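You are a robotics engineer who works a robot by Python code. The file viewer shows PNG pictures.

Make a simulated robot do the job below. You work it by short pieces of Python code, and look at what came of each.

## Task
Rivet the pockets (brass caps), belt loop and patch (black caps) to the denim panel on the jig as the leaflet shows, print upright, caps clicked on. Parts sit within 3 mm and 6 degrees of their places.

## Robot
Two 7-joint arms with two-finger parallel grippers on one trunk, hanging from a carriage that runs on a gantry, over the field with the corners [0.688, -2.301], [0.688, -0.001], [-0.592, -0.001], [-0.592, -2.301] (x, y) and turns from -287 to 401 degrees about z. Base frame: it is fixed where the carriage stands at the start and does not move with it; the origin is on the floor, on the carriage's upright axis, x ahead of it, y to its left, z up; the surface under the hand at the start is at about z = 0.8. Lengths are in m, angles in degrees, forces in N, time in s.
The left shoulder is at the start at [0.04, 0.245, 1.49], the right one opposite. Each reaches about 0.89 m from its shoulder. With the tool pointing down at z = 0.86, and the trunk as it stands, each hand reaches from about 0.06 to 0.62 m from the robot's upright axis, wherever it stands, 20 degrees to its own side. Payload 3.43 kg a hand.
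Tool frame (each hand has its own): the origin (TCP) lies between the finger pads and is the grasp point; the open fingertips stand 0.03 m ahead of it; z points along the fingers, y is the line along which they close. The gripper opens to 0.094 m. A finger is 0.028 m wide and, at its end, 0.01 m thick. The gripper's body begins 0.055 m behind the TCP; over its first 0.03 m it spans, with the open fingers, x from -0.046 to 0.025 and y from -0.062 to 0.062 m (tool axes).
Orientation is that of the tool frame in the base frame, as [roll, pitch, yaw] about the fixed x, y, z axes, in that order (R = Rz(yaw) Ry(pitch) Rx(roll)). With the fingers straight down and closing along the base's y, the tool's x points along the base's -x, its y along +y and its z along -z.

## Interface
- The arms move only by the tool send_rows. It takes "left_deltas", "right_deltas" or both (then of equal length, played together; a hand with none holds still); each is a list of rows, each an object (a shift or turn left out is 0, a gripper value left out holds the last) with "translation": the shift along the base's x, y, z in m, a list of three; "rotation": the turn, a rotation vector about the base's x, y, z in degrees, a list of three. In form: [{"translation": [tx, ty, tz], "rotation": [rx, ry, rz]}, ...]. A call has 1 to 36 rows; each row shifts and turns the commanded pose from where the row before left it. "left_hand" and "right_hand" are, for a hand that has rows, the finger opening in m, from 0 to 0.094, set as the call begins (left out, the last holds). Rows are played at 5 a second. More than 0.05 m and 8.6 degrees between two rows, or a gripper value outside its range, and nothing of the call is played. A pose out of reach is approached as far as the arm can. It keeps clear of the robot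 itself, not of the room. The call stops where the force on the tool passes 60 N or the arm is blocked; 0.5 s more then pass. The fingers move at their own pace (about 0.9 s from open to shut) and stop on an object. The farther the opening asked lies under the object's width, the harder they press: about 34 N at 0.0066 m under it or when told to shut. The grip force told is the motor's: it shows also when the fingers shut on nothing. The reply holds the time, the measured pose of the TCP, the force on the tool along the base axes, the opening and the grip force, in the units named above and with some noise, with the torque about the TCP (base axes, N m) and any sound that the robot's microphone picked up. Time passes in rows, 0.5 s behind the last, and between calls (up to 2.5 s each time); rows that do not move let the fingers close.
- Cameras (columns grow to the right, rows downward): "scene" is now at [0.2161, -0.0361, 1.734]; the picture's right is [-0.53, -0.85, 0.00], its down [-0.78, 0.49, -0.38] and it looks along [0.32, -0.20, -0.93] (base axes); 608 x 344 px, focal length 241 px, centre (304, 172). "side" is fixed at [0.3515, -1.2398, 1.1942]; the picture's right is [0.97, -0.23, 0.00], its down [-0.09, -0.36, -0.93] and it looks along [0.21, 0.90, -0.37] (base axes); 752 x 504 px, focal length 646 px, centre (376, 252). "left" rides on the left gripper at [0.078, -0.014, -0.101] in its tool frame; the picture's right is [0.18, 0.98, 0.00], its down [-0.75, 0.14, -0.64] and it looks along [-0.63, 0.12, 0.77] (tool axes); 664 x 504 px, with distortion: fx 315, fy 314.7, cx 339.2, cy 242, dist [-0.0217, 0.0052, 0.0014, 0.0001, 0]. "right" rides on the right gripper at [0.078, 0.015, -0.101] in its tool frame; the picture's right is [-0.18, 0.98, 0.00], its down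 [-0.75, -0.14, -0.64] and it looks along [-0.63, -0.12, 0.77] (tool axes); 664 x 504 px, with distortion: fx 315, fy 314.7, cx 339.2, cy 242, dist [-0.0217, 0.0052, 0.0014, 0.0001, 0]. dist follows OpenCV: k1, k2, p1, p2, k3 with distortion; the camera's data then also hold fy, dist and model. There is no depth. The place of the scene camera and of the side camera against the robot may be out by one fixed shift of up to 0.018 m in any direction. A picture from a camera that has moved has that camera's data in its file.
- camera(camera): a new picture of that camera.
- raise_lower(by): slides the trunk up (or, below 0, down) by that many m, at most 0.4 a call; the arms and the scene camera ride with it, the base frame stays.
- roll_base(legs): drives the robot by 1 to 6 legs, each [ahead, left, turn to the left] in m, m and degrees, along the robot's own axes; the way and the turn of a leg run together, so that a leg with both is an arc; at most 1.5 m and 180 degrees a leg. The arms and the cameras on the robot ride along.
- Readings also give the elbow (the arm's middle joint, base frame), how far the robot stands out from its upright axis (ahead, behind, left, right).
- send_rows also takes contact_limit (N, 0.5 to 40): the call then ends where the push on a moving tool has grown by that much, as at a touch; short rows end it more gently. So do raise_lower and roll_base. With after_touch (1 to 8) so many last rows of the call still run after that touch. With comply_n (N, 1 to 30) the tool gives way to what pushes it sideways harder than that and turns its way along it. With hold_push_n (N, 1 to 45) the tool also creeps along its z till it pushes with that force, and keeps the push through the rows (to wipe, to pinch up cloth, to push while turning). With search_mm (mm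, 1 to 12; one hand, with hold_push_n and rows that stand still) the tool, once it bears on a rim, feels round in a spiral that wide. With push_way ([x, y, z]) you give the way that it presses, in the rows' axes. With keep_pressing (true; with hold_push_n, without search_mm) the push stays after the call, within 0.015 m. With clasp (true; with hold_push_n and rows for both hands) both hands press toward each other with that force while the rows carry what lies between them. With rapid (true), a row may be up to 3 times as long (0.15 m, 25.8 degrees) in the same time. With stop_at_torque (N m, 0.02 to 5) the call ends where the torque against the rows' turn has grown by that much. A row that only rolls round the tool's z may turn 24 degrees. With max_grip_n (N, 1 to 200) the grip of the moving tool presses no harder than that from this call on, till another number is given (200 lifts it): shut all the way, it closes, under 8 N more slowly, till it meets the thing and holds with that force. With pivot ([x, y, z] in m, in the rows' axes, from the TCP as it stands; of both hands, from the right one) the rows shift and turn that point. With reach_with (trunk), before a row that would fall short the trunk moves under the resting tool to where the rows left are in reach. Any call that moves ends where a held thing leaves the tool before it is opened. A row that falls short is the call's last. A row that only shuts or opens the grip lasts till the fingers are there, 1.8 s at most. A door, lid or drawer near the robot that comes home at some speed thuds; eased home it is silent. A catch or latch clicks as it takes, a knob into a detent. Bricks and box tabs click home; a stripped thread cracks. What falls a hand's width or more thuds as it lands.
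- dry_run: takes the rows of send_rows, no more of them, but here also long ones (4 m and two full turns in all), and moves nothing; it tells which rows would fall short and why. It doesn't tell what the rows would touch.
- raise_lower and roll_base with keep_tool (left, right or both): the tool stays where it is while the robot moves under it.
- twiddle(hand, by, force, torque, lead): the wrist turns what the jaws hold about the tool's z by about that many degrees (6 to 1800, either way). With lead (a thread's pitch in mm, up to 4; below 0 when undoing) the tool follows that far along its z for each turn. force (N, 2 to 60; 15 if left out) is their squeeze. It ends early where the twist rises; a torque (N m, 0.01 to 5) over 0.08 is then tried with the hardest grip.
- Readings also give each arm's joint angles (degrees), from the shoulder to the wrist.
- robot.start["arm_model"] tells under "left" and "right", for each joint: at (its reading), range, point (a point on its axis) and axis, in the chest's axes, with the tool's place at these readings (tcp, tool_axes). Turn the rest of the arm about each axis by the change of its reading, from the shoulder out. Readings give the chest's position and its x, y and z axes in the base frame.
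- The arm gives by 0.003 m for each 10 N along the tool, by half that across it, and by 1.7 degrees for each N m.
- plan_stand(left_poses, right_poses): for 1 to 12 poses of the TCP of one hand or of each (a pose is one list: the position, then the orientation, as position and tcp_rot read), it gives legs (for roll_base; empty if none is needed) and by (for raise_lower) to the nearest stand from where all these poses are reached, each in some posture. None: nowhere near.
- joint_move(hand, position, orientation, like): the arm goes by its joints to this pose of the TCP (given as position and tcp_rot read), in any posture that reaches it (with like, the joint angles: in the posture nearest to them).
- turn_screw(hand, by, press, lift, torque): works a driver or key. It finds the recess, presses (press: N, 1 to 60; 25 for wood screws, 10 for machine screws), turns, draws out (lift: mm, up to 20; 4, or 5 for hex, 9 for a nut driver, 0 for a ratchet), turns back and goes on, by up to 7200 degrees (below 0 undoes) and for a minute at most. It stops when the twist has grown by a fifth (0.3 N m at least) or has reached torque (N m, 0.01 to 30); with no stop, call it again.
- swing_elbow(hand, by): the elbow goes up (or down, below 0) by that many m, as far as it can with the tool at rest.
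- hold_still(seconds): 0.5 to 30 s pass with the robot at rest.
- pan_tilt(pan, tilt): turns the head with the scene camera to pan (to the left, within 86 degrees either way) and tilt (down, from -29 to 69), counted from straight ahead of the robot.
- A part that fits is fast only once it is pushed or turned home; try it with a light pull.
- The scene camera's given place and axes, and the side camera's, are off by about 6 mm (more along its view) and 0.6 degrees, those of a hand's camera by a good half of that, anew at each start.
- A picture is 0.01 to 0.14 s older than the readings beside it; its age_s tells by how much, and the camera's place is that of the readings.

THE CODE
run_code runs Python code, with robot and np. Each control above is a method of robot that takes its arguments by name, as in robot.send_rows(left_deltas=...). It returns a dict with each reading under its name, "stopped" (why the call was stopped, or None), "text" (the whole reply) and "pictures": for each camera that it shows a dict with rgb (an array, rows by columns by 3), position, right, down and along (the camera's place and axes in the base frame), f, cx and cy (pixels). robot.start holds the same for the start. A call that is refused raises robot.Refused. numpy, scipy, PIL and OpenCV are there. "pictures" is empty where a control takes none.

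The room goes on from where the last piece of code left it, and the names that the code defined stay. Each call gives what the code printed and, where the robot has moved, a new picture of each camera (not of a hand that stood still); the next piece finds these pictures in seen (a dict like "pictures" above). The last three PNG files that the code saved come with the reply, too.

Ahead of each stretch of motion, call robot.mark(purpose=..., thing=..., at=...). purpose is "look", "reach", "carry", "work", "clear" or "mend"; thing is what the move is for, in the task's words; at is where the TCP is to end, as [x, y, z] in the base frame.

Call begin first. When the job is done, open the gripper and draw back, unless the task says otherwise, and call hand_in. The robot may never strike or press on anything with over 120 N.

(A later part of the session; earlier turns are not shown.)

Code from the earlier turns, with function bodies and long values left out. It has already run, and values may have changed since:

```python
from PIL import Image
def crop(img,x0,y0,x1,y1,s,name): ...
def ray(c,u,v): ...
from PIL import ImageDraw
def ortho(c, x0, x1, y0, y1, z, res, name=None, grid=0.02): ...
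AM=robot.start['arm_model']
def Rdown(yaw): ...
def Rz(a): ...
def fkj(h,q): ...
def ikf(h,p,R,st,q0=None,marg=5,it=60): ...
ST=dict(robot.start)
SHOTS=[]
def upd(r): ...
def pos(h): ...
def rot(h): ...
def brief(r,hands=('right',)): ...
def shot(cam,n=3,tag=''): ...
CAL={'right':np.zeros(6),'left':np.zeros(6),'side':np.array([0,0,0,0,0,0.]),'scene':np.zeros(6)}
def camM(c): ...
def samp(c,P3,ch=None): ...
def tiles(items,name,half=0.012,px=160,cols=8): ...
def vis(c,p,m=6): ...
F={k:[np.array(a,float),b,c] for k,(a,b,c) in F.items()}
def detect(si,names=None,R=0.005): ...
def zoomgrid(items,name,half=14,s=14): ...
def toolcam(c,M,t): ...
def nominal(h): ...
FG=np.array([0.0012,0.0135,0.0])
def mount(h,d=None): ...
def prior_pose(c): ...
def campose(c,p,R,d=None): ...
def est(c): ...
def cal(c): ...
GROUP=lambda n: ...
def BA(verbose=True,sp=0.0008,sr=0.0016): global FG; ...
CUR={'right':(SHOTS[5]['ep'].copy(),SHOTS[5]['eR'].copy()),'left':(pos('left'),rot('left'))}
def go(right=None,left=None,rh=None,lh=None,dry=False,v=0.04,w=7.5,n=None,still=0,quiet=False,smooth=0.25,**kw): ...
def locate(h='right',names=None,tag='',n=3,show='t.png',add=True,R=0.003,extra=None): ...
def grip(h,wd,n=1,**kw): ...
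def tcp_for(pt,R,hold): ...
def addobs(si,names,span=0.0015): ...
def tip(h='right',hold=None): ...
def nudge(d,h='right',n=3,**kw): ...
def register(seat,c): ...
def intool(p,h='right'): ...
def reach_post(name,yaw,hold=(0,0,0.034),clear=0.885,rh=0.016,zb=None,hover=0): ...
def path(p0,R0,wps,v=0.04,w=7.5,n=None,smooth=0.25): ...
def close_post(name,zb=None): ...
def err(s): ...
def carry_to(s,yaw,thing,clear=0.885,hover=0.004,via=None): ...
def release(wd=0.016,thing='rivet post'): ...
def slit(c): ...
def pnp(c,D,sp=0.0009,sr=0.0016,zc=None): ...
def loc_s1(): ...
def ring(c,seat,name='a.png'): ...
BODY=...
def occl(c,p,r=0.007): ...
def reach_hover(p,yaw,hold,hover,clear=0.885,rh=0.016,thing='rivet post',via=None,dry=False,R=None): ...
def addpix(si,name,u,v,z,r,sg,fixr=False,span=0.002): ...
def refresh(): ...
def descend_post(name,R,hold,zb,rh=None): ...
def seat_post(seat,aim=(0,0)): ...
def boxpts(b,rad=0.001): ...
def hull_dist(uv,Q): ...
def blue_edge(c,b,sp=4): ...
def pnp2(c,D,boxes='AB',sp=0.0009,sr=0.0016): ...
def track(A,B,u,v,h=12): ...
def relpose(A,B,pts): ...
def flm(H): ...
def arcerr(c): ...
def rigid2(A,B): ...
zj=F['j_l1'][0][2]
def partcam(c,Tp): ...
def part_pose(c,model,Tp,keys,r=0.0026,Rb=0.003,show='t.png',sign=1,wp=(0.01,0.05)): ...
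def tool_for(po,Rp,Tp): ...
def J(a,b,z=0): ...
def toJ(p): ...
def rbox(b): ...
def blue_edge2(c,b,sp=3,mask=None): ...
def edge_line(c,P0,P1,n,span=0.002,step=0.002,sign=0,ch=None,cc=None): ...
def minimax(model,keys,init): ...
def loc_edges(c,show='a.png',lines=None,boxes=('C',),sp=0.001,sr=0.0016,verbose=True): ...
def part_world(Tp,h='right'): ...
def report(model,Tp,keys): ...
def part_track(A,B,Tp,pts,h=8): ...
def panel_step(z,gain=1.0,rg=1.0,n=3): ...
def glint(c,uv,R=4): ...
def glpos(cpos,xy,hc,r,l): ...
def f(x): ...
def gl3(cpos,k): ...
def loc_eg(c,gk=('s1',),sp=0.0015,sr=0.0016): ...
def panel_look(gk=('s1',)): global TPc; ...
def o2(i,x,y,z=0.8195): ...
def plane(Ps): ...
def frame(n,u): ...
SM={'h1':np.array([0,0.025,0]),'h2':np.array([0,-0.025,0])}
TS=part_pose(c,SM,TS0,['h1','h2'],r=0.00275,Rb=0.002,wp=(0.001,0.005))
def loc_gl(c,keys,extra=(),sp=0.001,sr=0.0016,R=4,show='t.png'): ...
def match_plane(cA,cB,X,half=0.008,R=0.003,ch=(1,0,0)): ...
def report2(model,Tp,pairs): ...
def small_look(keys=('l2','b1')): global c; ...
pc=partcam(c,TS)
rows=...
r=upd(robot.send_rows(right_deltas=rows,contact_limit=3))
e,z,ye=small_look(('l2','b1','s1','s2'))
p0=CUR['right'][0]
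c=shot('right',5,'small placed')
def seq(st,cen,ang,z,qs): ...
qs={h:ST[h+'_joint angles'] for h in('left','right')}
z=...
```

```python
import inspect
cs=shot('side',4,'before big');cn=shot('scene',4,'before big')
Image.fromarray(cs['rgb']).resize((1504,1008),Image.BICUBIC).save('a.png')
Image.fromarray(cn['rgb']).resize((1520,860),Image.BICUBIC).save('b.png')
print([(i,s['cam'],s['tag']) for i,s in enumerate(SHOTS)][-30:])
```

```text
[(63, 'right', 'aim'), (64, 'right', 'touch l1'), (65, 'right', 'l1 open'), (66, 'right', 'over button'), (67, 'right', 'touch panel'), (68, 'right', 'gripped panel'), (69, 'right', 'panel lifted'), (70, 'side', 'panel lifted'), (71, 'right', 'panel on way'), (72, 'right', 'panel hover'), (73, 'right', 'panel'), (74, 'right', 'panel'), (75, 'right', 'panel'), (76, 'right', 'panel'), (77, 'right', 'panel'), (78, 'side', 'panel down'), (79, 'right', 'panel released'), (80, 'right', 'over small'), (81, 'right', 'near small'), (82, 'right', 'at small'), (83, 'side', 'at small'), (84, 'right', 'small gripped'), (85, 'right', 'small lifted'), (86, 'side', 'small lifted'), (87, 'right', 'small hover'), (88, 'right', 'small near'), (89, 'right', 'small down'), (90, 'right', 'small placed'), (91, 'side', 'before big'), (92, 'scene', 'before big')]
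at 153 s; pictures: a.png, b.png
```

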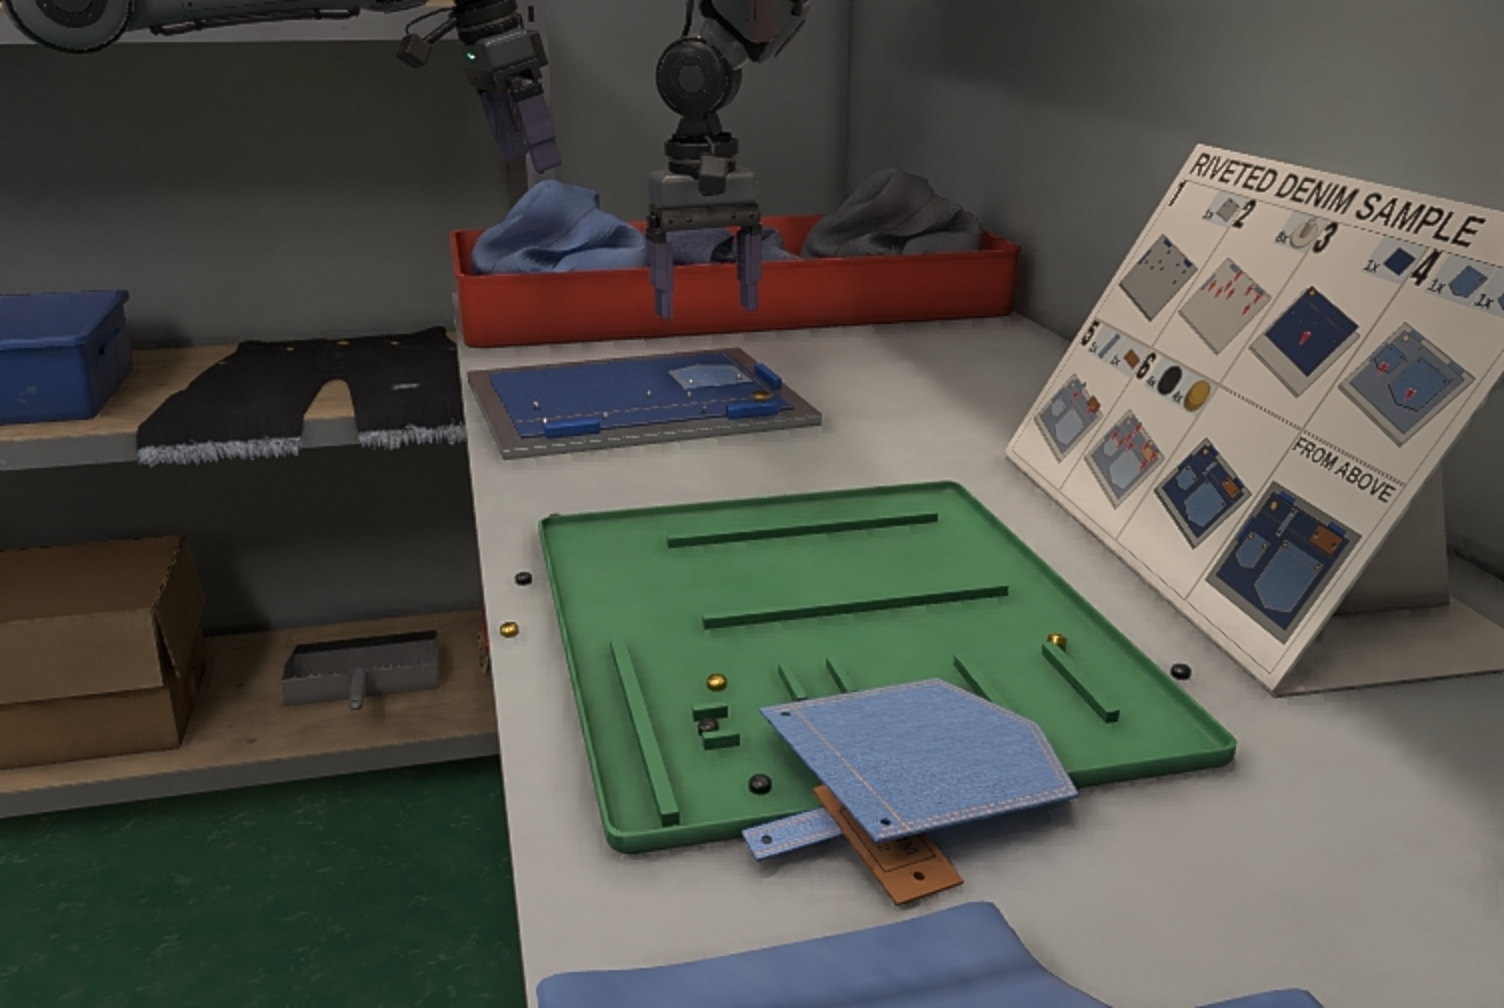

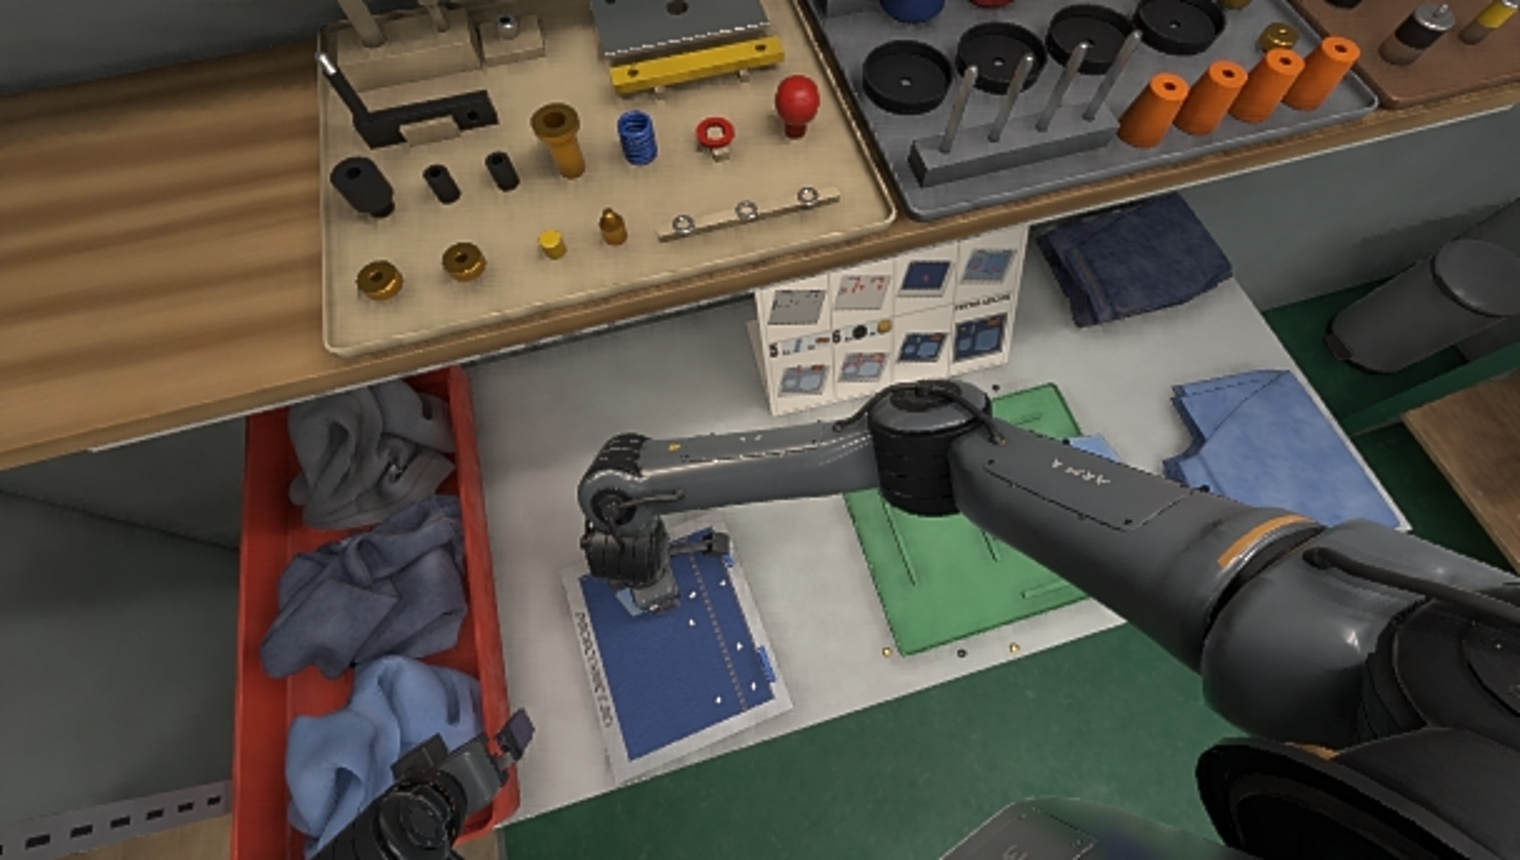

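```python
qs={'right':ST['right_joint angles'],'left':ST['left_joint angles']}
st=(0.215,-0.66,1.487,15.6)
for cen,ang,z in [((0.557,-0.697),10.3,0.90),((0.557,-0.697),10.3,0.845),((0.54,-0.66),35,0.895),((0.51,-0.58),65,0.895),((0.475,-0.5),95,0.895),((0.466,-0.508),95,0.85)]:
    print(cen,ang,z);seq(st,cen,ang,z,qs)
print(AM['left']['range'],AM['right']['range'])
print(CAL.keys() if isinstance(CAL,dict) else type(CAL))
crop(cs['rgb'],350,320,560,470,7,'a.png')
```

```text
(0.557, -0.697) 10.3 0.9
   right [ 39  44 -86  99 -60 -39  48] 0.0 elbow [ 0.54 -1.04  1.28]
   left [  5  -2 -43  80 -23 -85 -29] 0.0 elbow [ 0.25 -0.43  1.15]
   arms apart 0.16
(0.557, -0.697) 10.3 0.845
   right [ 32  40 -81  88 -51 -40  36] 0.0 elbow [ 0.52 -1.03  1.25]
   left [ 10  -1 -49  68 -26 -74 -21] 0.0 elbow [ 0.27 -0.42  1.16]
   arms apart 0.16
(0.54, -0.66) 35 0.895
   right [ 43  35 -87  92 -62 -38  27] 0.0 elbow [ 0.56 -1.    1.27]
   left [ -2   4 -44  90 -21 -85  -5] 0.0 elbow [ 0.2  -0.4   1.15]
   arms apart 0.16
(0.51, -0.58) 65 0.895
   right [ 49  17 -94  78 -64 -34   6] 0.0 elbow [ 0.58 -0.88  1.27]
   left [-12  12 -41 101 -10 -84  12] 0.0 elbow [ 0.13 -0.37  1.15]
   arms apart 0.16
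(0.475, -0.5) 95 0.895
   right [ 47  -4 -90  57 -66 -36 -27] 0.0 elbow [ 0.54 -0.77  1.26]
   left [-21  17 -37 108   1 -81  29] 0.0 elbow [ 0.07 -0.36  1.17]
   arms apart 0.16
(0.466, -0.508) 95 0.85
   right [ 37  -4 -79  50 -57 -46 -45] 0.0 elbow [ 0.5  -0.78  1.22]
   left [-19  17 -40 100  -2 -74  35] 0.0 elbow [ 0.09 -0.36  1.17]
   arms apart 0.16
[[-66.0, 170.0], [-23.0, 147.0], [-147.0, 147.0], [2.0, 144.0], [-84.0, 84.0], [-115.0, 115.0], [-172.0, 172.0]] [[-66.0, 170.0], [-23.0, 147.0], [-147.0, 147.0], [2.0, 144.0], [-84.0, 84.0], [-115.0, 115.0], [-172.0, 172.0]]
dict_keys(['right', 'left', 'side', 'scene'])
at 153 s; pictures: a.png
```

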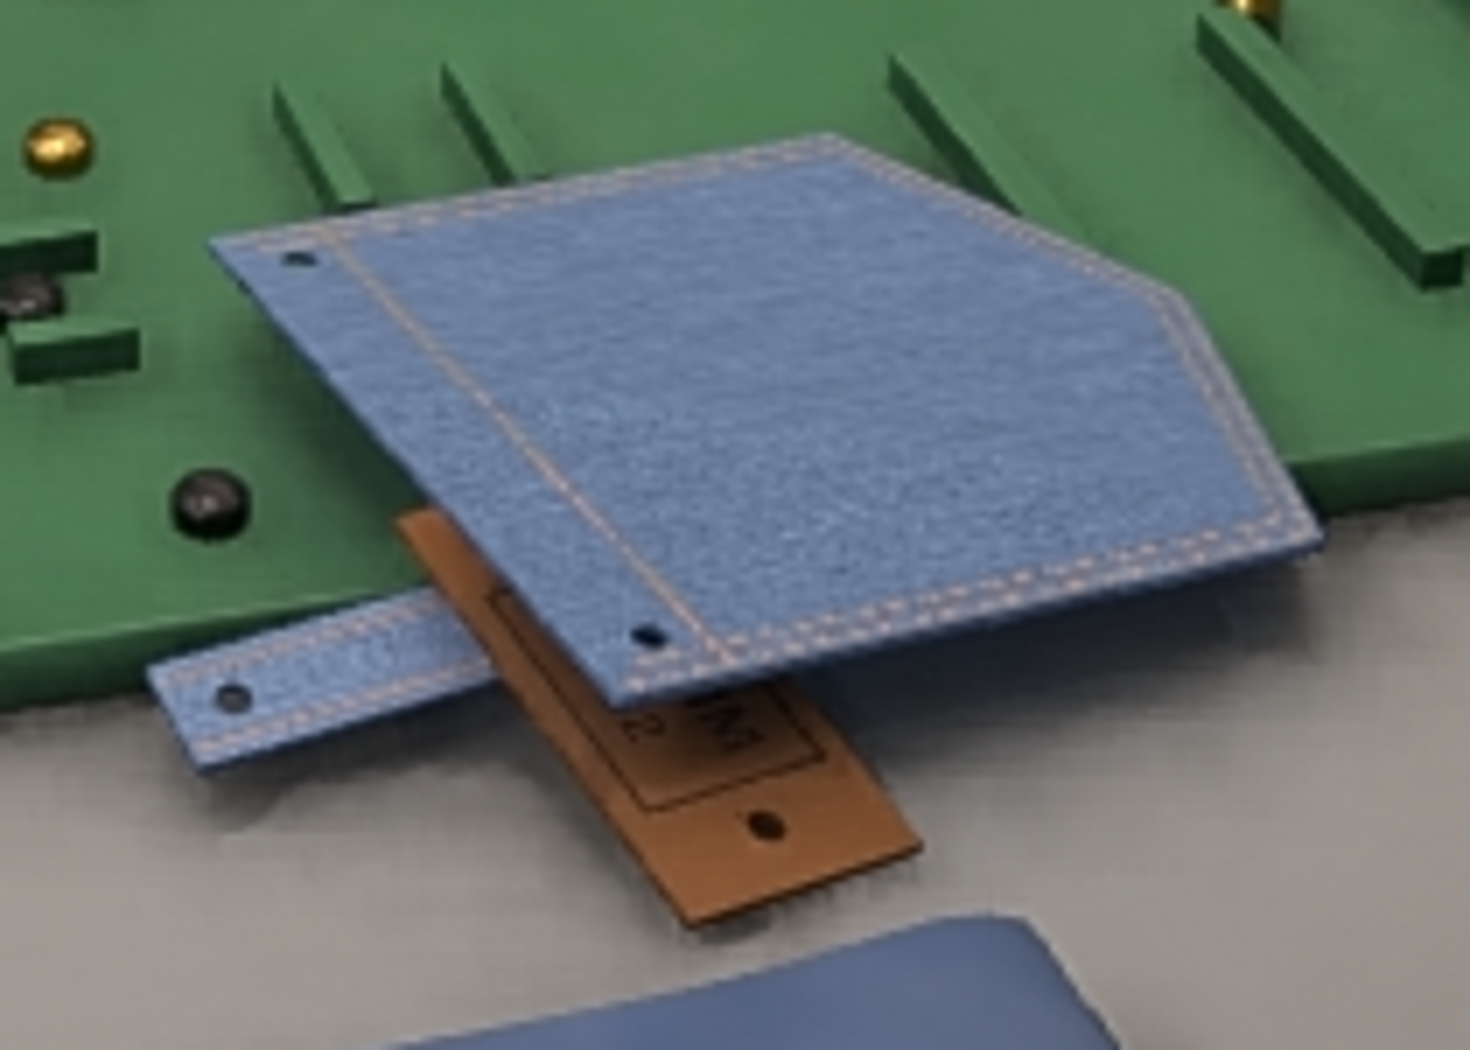

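```python
robot.mark(purpose='reach',thing='big pocket',at=[0.571,-0.776,0.845])
hd=np.radians(15.6);dy=-0.511
r=upd(robot.roll_base(legs=[[dy*np.sin(hd),dy*np.cos(hd),0]]))
print(r['text'])
for h in('right','left'): CUR[h]=(pos(h),rot(h))
cr=shot('right',4,'after drive');cl=shot('left',4,'after drive')
```

```text
time_s: 155.7
left_position: [0.4368, -0.3407, 1.0401]
left_tcp_rot: [-180.0, 15.1, -163.9]
left_wrist_force: [1.0, -0.6, 0.7]
left_wrist_torque: [0.03, 0.04, 0.0]
left_gripper_width: 0.0939
left_grasp_force: 0.0
left_joint angles: [-31.0, -1.7, 0.8, 132.8, 10.5, -86.5, -12.3]
left_elbow: [0.053, -0.4741, 1.18]
right_position: [0.5911, -0.5442, 0.9201]
right_tcp_rot: [-179.1, -0.2, -84.0]
right_wrist_force: [-0.1, -1.0, -0.3]
right_wrist_torque: [-0.01, 0.01, -0.02]
right_gripper_width: 0.0755
right_grasp_force: 0.2
right_joint angles: [46.3, 4.5, -82.1, 66.5, -71.5, -41.3, 61.9]
right_elbow: [0.565, -0.8248, 1.2566]
trunk travel left (down, up): [-0.641, 0.14]
robot x, y, heading: [0.2199, -0.6697, 16.1]
stands out: [0.495, 0.171, 0.322, 0.317]
chest position: [0.2213, -0.6736, 1.4883]
chest axes: [[0.9606, 0.2778, -0.0004], [-0.2778, 0.9606, -0.0011], [0.0, 0.0012, 1.0]]
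head pan, tilt: [-32.3, 67.7]
at 156 s; pictures: scene, right, left, side
```

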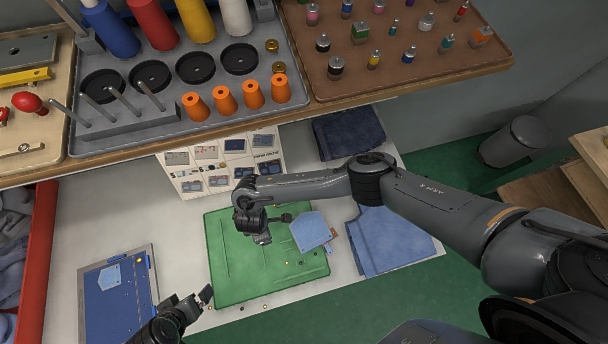

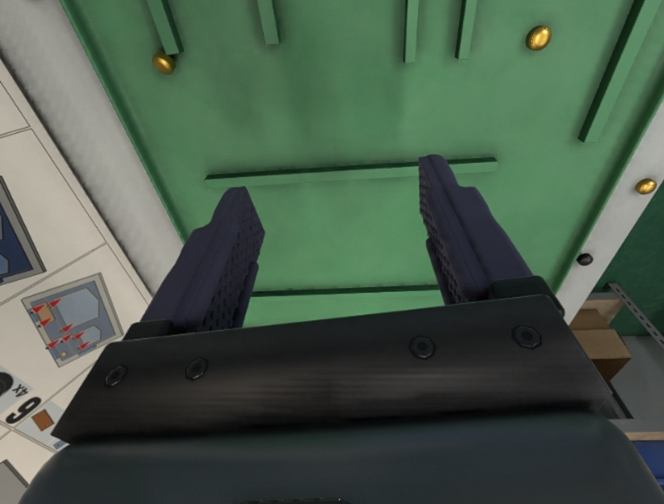

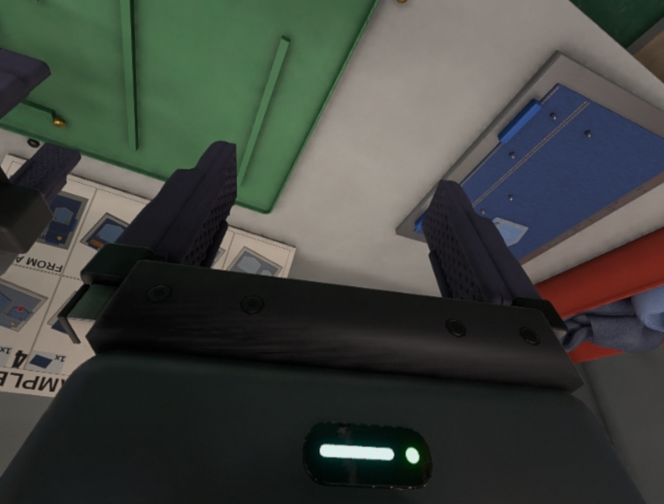

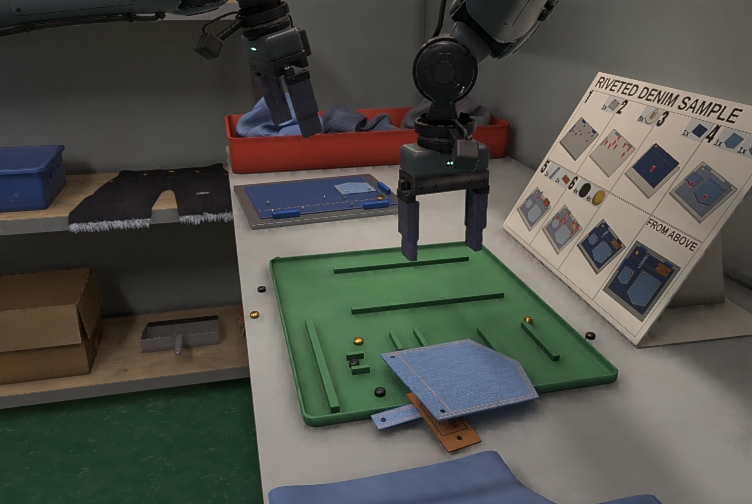

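```python
cc=cal(cr)
tiles([(cc,F[k][0],0.006,k) for k in('capB2','capB3','capB4','capK1')],'a.png',half=0.014,px=280,cols=4)
print(CAL['side'])
COM=np.array([0.557,-0.697,0.8165]);ang=10.3
Rb=frame([0.034,0.011,1],[np.cos(np.radians(ang)),np.sin(np.radians(ang)),0])
RR=Rb@Rdown(90);RL=Rb@Rdown(-90)
TR=COM+Rb@[0,-0.085,0.027+0.03];TL=COM+Rb@[0,0.085,0.027+0.03]
print(TR,TL)
go(right=[(TR+[0,0.03,0.04],RR),(TR,RR)],left=[(TL+[-0.01,0.04,0.04],RL),(TL,RL)],dry=True)
```

```text
[0. 0. 0. 0. 0. 0.]
[ 0.57413478 -0.78000269  0.87386683] [ 0.54373875 -0.61274411  0.87306045]
18 every row is in reach
at 156 s; pictures: scene, side, a.png
```

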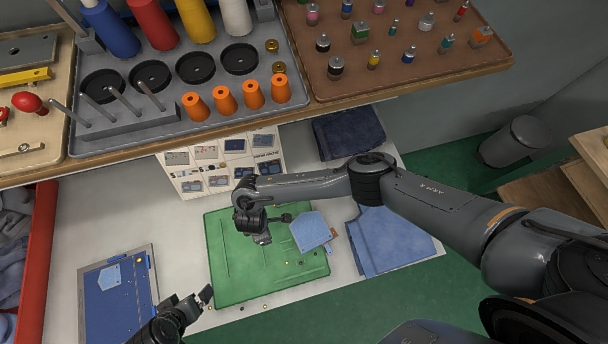

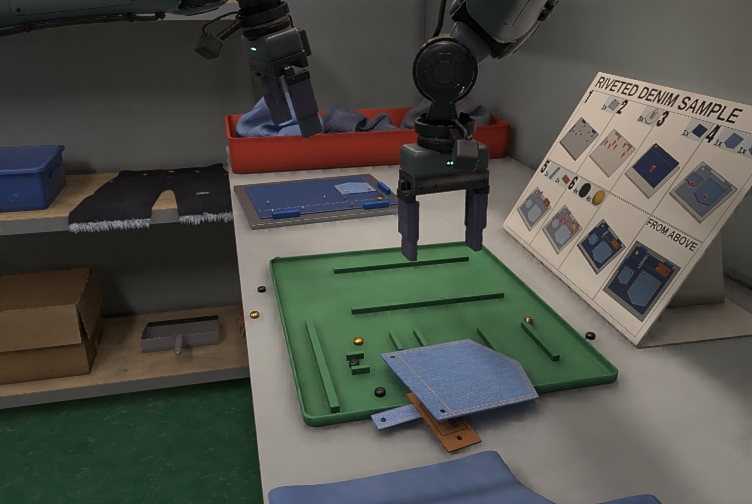

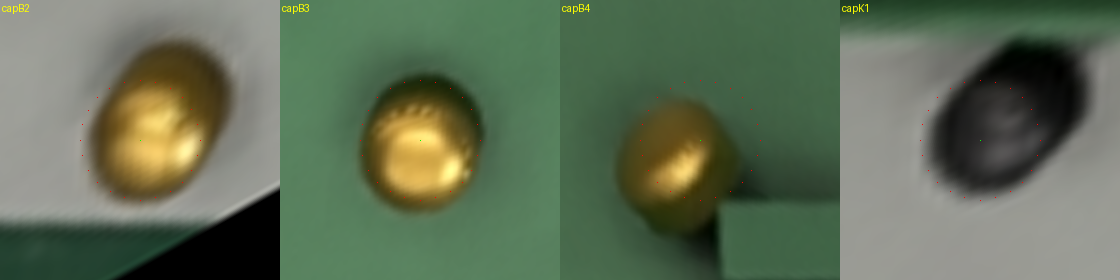

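```python
cs=shot('side',8,'fingers')
g=(255*(cs['rgb']/255.)**0.55).astype(np.uint8)
crop(g,255,55,345,145,10,'a.png')
g=(255*(cr['rgb']/255.)**0.5).astype(np.uint8)
crop(g,140,130,560,340,3.4,'b.png')
```

```text
at 156 s; pictures: a.png, b.png
```

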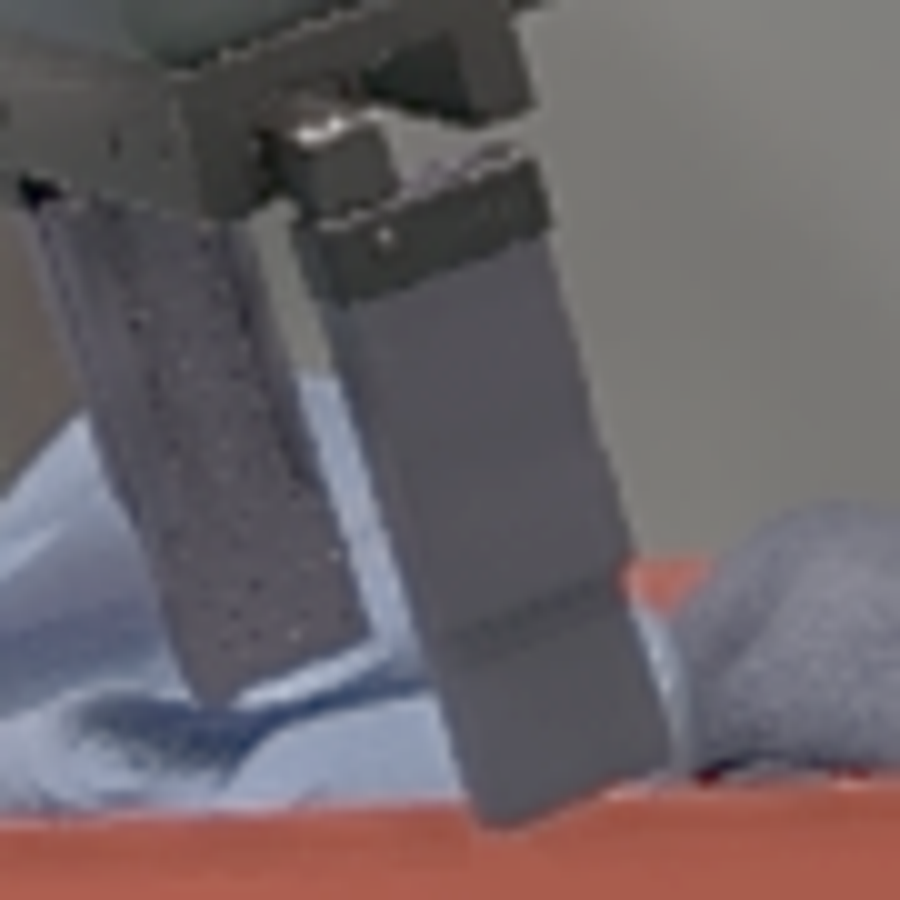

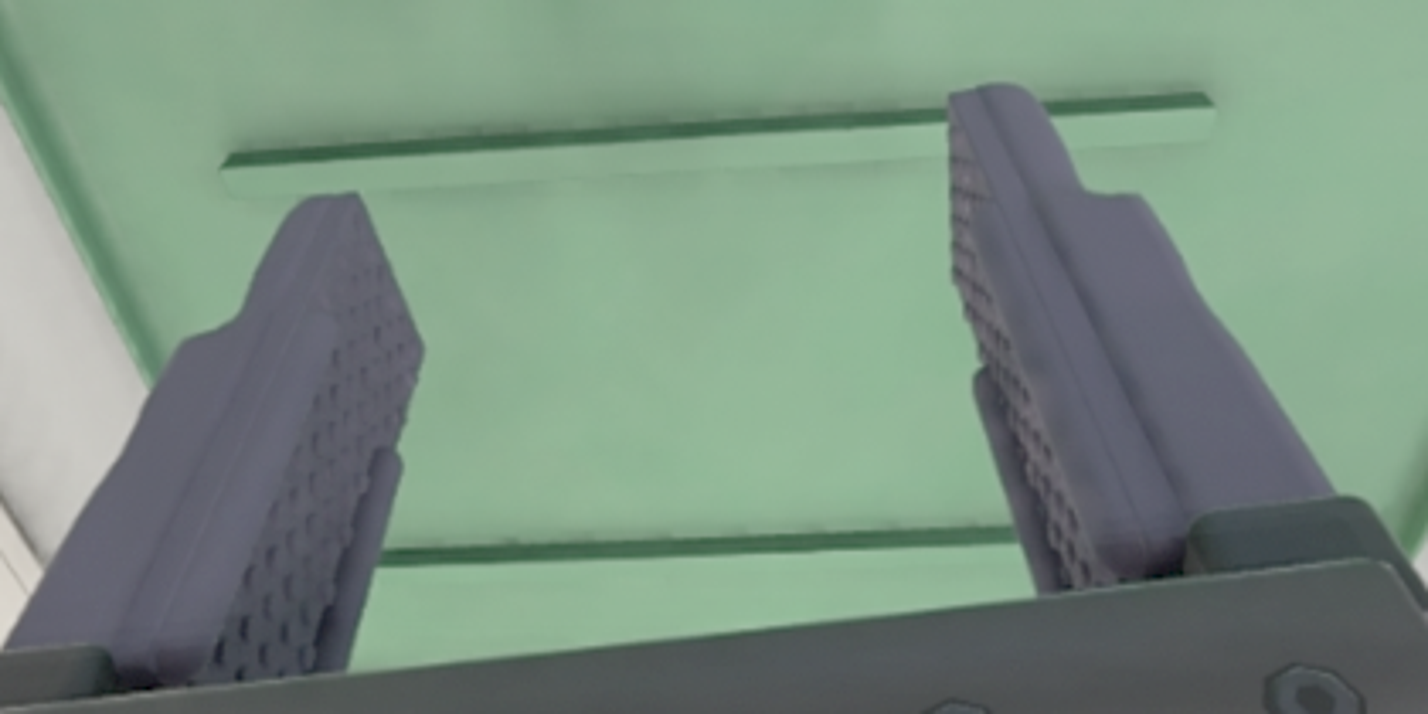

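```python
robot.mark(purpose='reach',thing='big pocket',at=[float(x) for x in TR-[0,0,0.03]])
r=go(right=[(TR+[0,0.03,0.04],RR),(TR,RR)],left=[(TL+[-0.01,0.04,0.04],RL),(TL,RL)],rh=0.008,lh=0.008)
cr=shot('right',5,'big hover');cl=shot('left',5,'big hover');cs=shot('side',5,'big hover')
Image.fromarray(cr['rgb']).resize((1328,1008),Image.BICUBIC).save('a.png')
Image.fromarray(cl['rgb']).resize((1328,1008),Image.BICUBIC).save('b.png')
```

```text
right t 159.9 p [0.5742, -0.7777, 0.8752] rot [177.9, 0.1, -79.8] F [0.2, -0.8, -0.5] w 0.0314 g 0.1 q [37.0, 40.2, -84.7, 92.5, -58.3, -37.4, 45.3]
   read-cmd [0.1 2.3 1.3] [ 0.35  0.14 -0.1 ] elbow [0.5451, -1.039, 1.2674]
left t 159.9 p [0.5426, -0.6096, 0.8736] rot [-177.9, 0.4, 100.2] F [0.7, 0.2, 0.2] w 0.0073 g 0.0 q [3.7, -1.8, -41.0, 76.8, -17.1, -81.8, -38.0]
   read-cmd [-1.1  3.1  0.5] [-0.14  0.05 -0.1 ] elbow [0.2408, -0.4433, 1.1512]
at 161 s; pictures: scene, right, left, side, a.png, b.png
```

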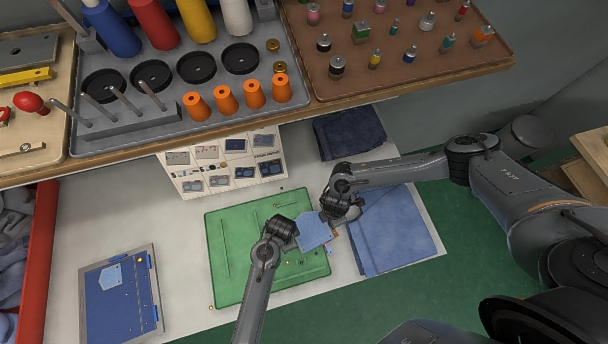

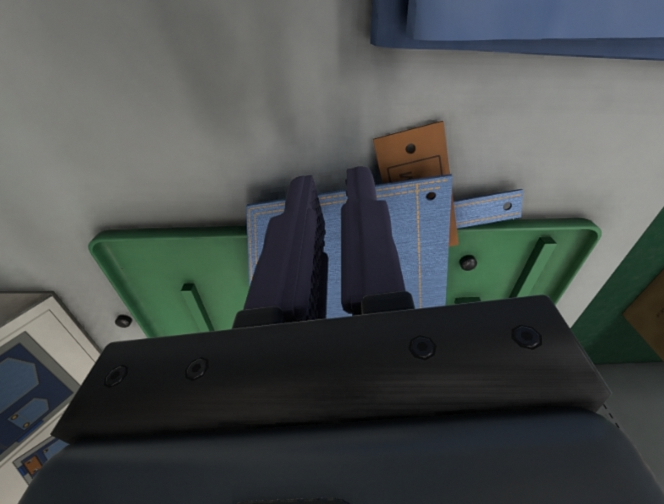

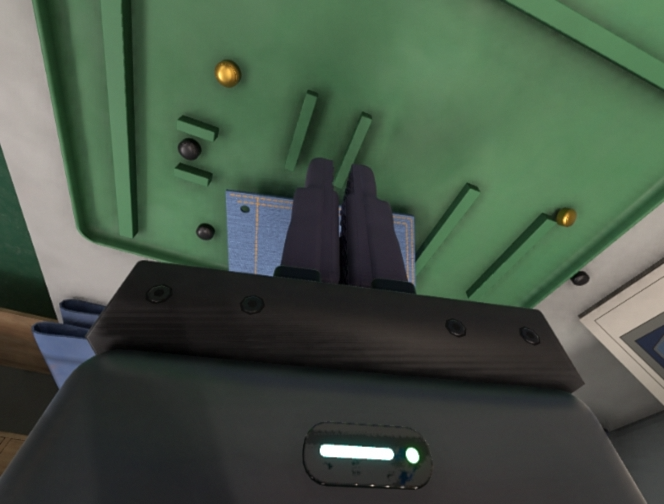

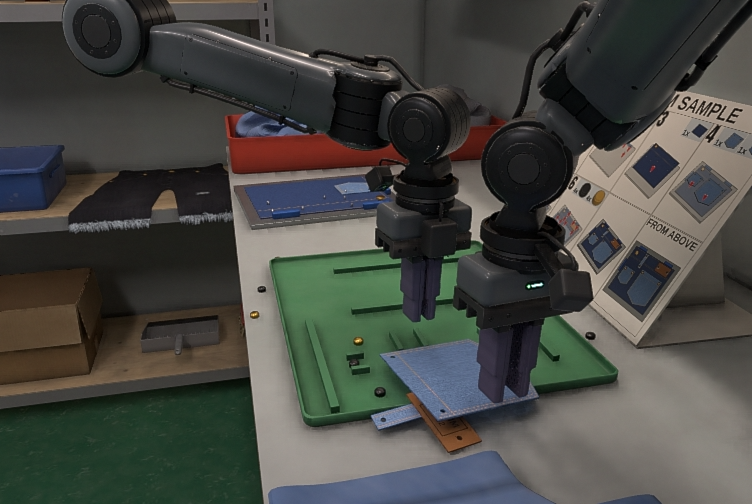

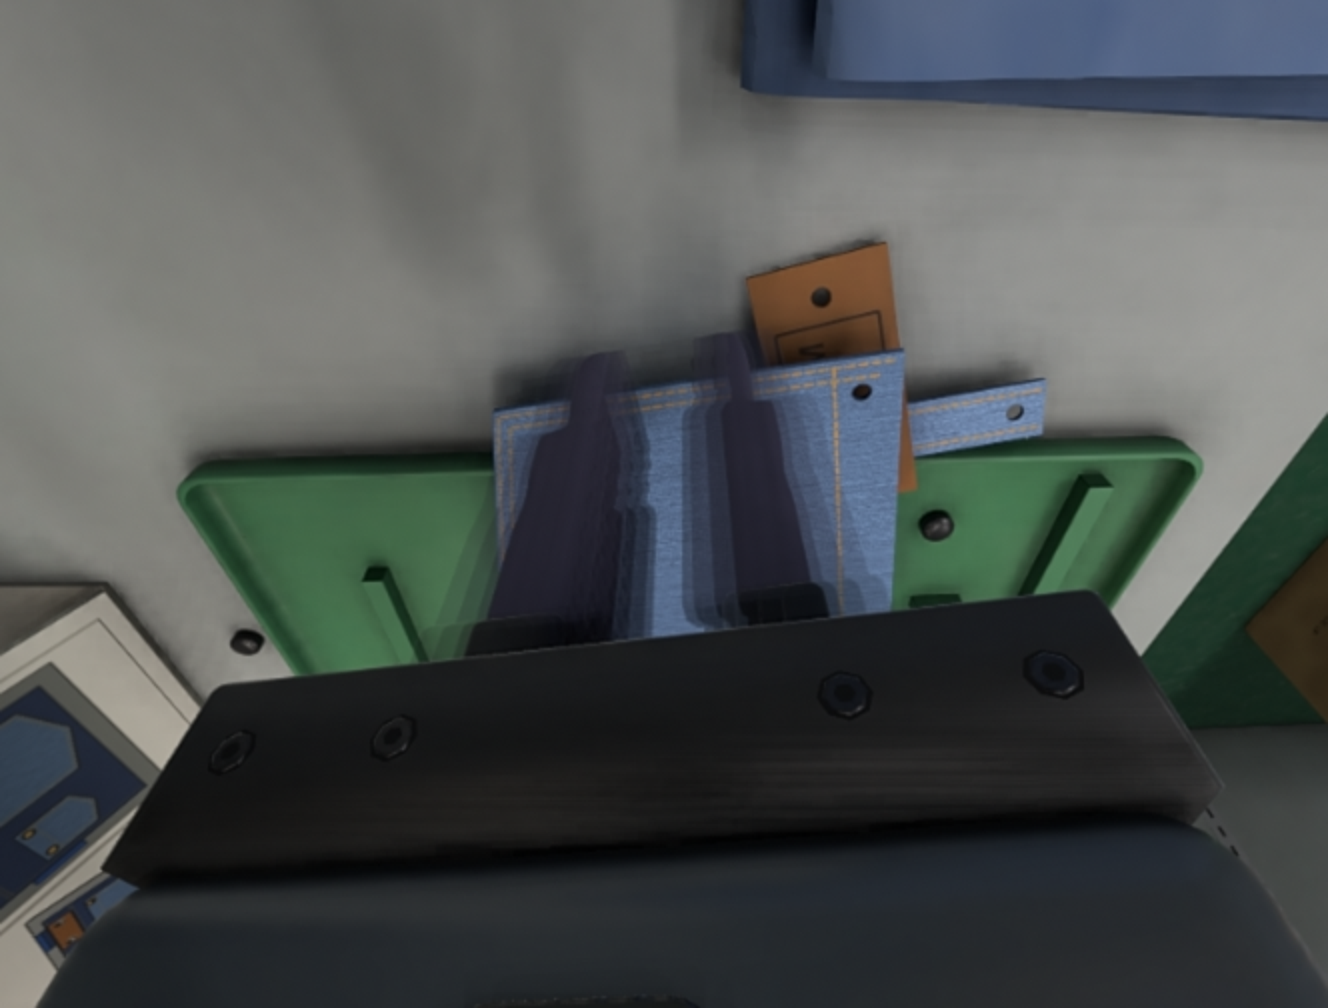

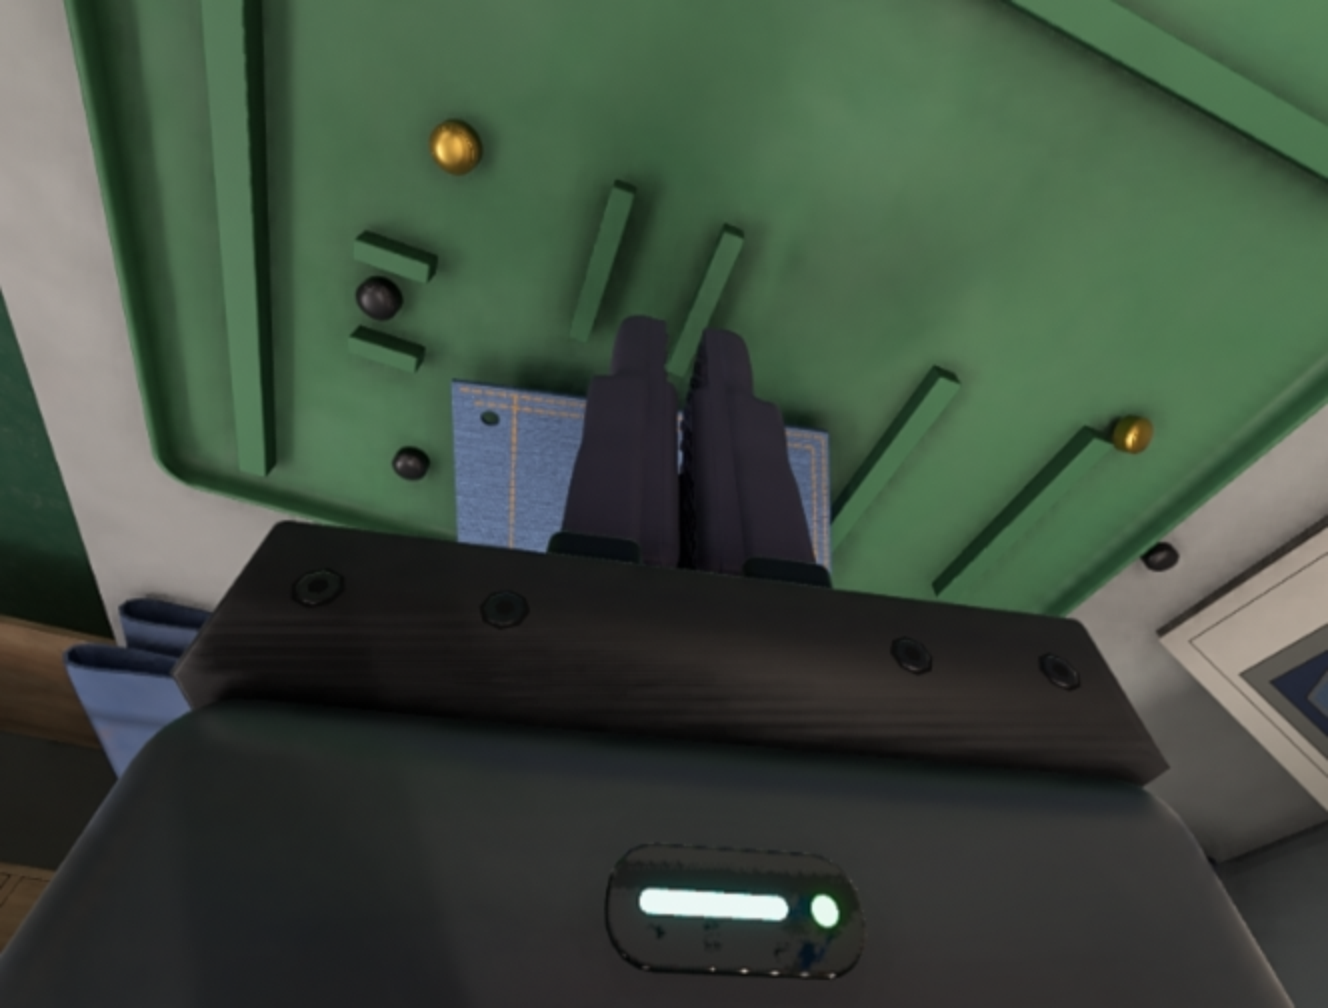

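```python
r=upd(robot.camera(camera='right'));print(r['text'][:900])
cr=shot('right',6,'big hover');cl=shot('left',6,'big hover');print(cr['w'],cl['w'])
G=lambda im,g=0.5:(255*(im/255.)**g).astype(np.uint8)
crop(G(cr['rgb']),240,140,440,330,6,'a.png');crop(G(cl['rgb']),240,130,440,320,6,'b.png')
print(BODY.keys(),FG)
```

```text
taken
0.0314 0.0073
dict_keys(['right', 'left']) [ 0.00082071  0.01399739 -0.00026842]
at 161 s; pictures: a.png, b.png
```

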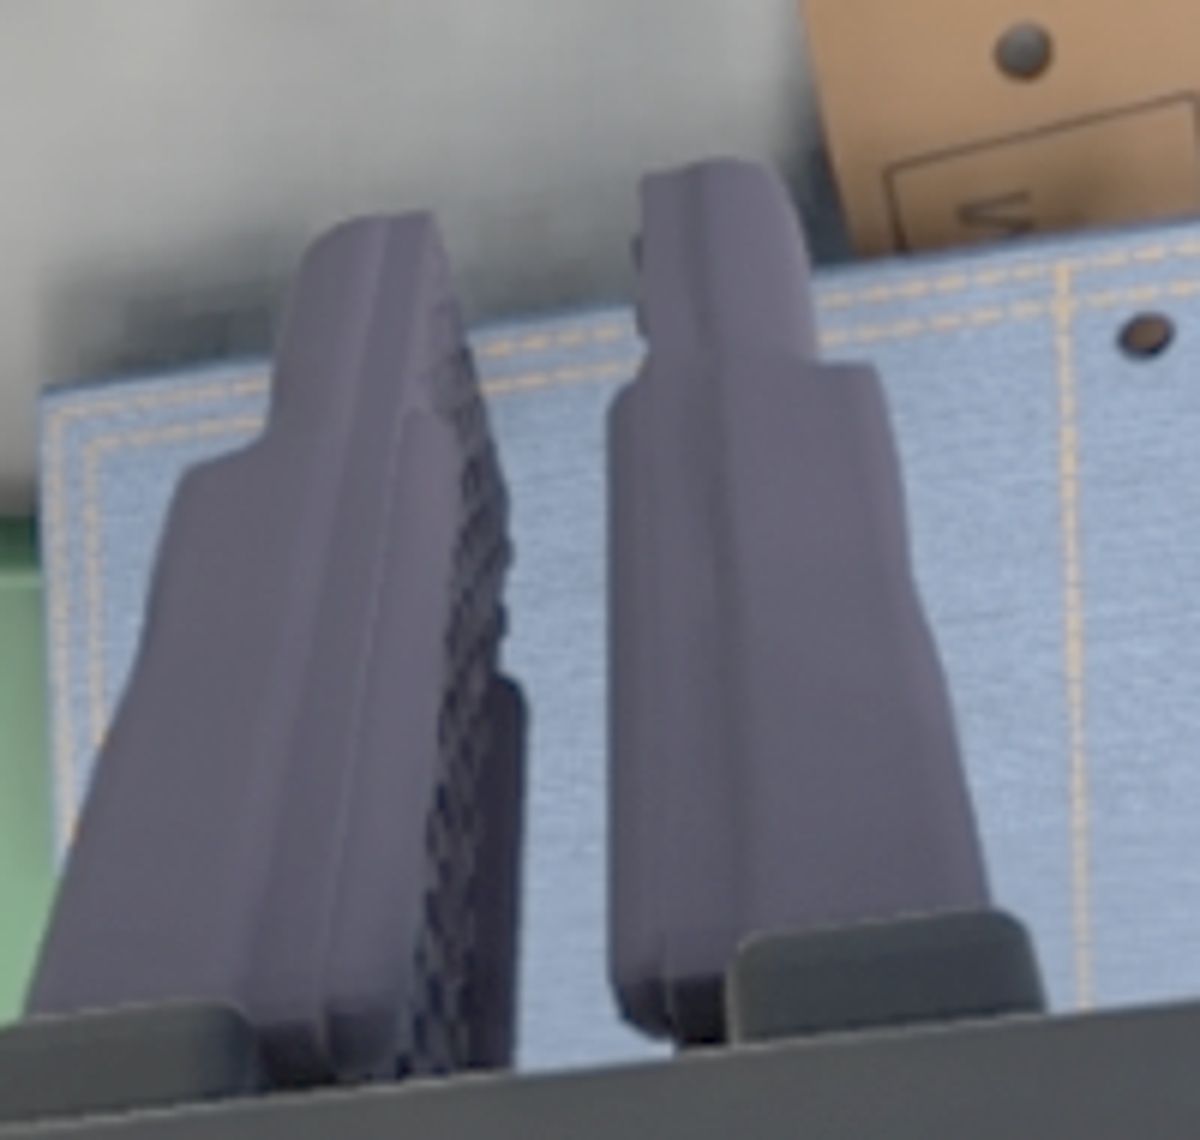

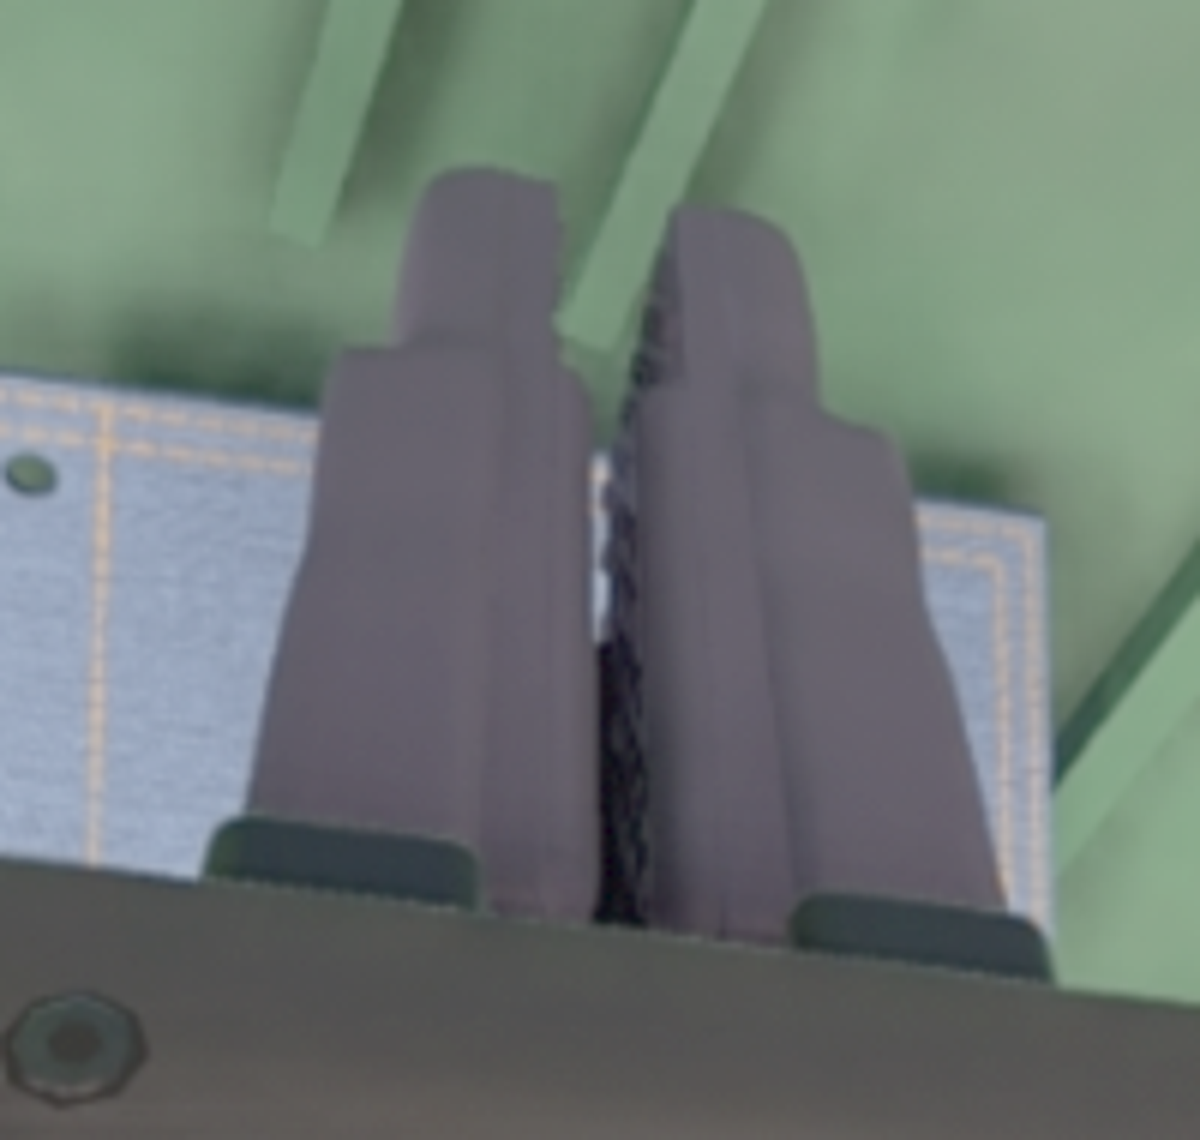

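```python
def zg(items,name,half=14,s=12,cols=4,gam=0.5):
    n=len(items);W=2*half*s;I=Image.new('RGB',(W*min(n,cols),W*((n+cols-1)//cols)));D=ImageDraw.Draw(I)
    for i,it in enumerate(items):
        img,u,v=it[:3];marks=it[3] if len(it)>3 else [(u,v)]
        u0,v0=int(round(u))-half,int(round(v))-half
        t=np.array(Image.fromarray(img).crop((u0,v0,u0+2*half,v0+2*half))).astype(float)
        lo,hi=np.percentile(t,0.5),np.percentile(t,99.5);t=(255*np.clip((t-lo)/(hi-lo+1e-6),0,1)**0.8).astype(np.uint8)
        t=Image.fromarray(t).resize((W,W),Image.BICUBIC)
        x,y=(i%cols)*W,(i//cols)*W;I.paste(t,(x,y));D.text((x+2,y+2),f'{i}: {u0},{v0}',fill=(255,255,0))
        for (a,b) in marks:
            X,Y=x+(a-u0+0.5)*s,y+(b-v0+0.5)*s
            if x<=X<x+W and y<=Y<y+W: D.line([(X-5,Y),(X+5,Y)],fill=(255,0,0));D.line([(X,Y-5),(X,Y+5)],fill=(255,0,0))
    I.save(name)
SCR={'right':[(116,375.5),(196,368.5),(422,346.5),(526.5,336.5)],'left':[(529.5,335.5),(455.5,327.5),(252,304),(158.5,293.5)]}
zg([(cr['rgb'],*p) for p in SCR['right']]+[(cl['rgb'],*p) for p in SCR['left']],'a.png',half=18,s=10)
for h,c in(('right',cr),('left',cl)):
    tc=toolcam(c,*mount(h));print(h,np.round(mount(h)[1]*1e3,2))
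    for u,v in SCR[h]:
        o,d=ray(tc,u,v);print(np.round((o+d*(0.025-o[0])/d[0])*1e3,2))
```

```text
right [ 76.27  16.19 -94.51]
[ 25.   -38.5  -63.97]
[ 25.   -21.16 -64.04]
[ 25.    21.56 -63.97]
[ 25.    39.08 -64.08]
left [  75.28  -13.83 -104.92]
[ 25.    38.07 -66.1 ]
[ 25.    20.78 -66.11]
[ 25.   -21.13 -65.89]
[ 25.   -38.37 -65.93]
at 161 s; pictures: a.png
```

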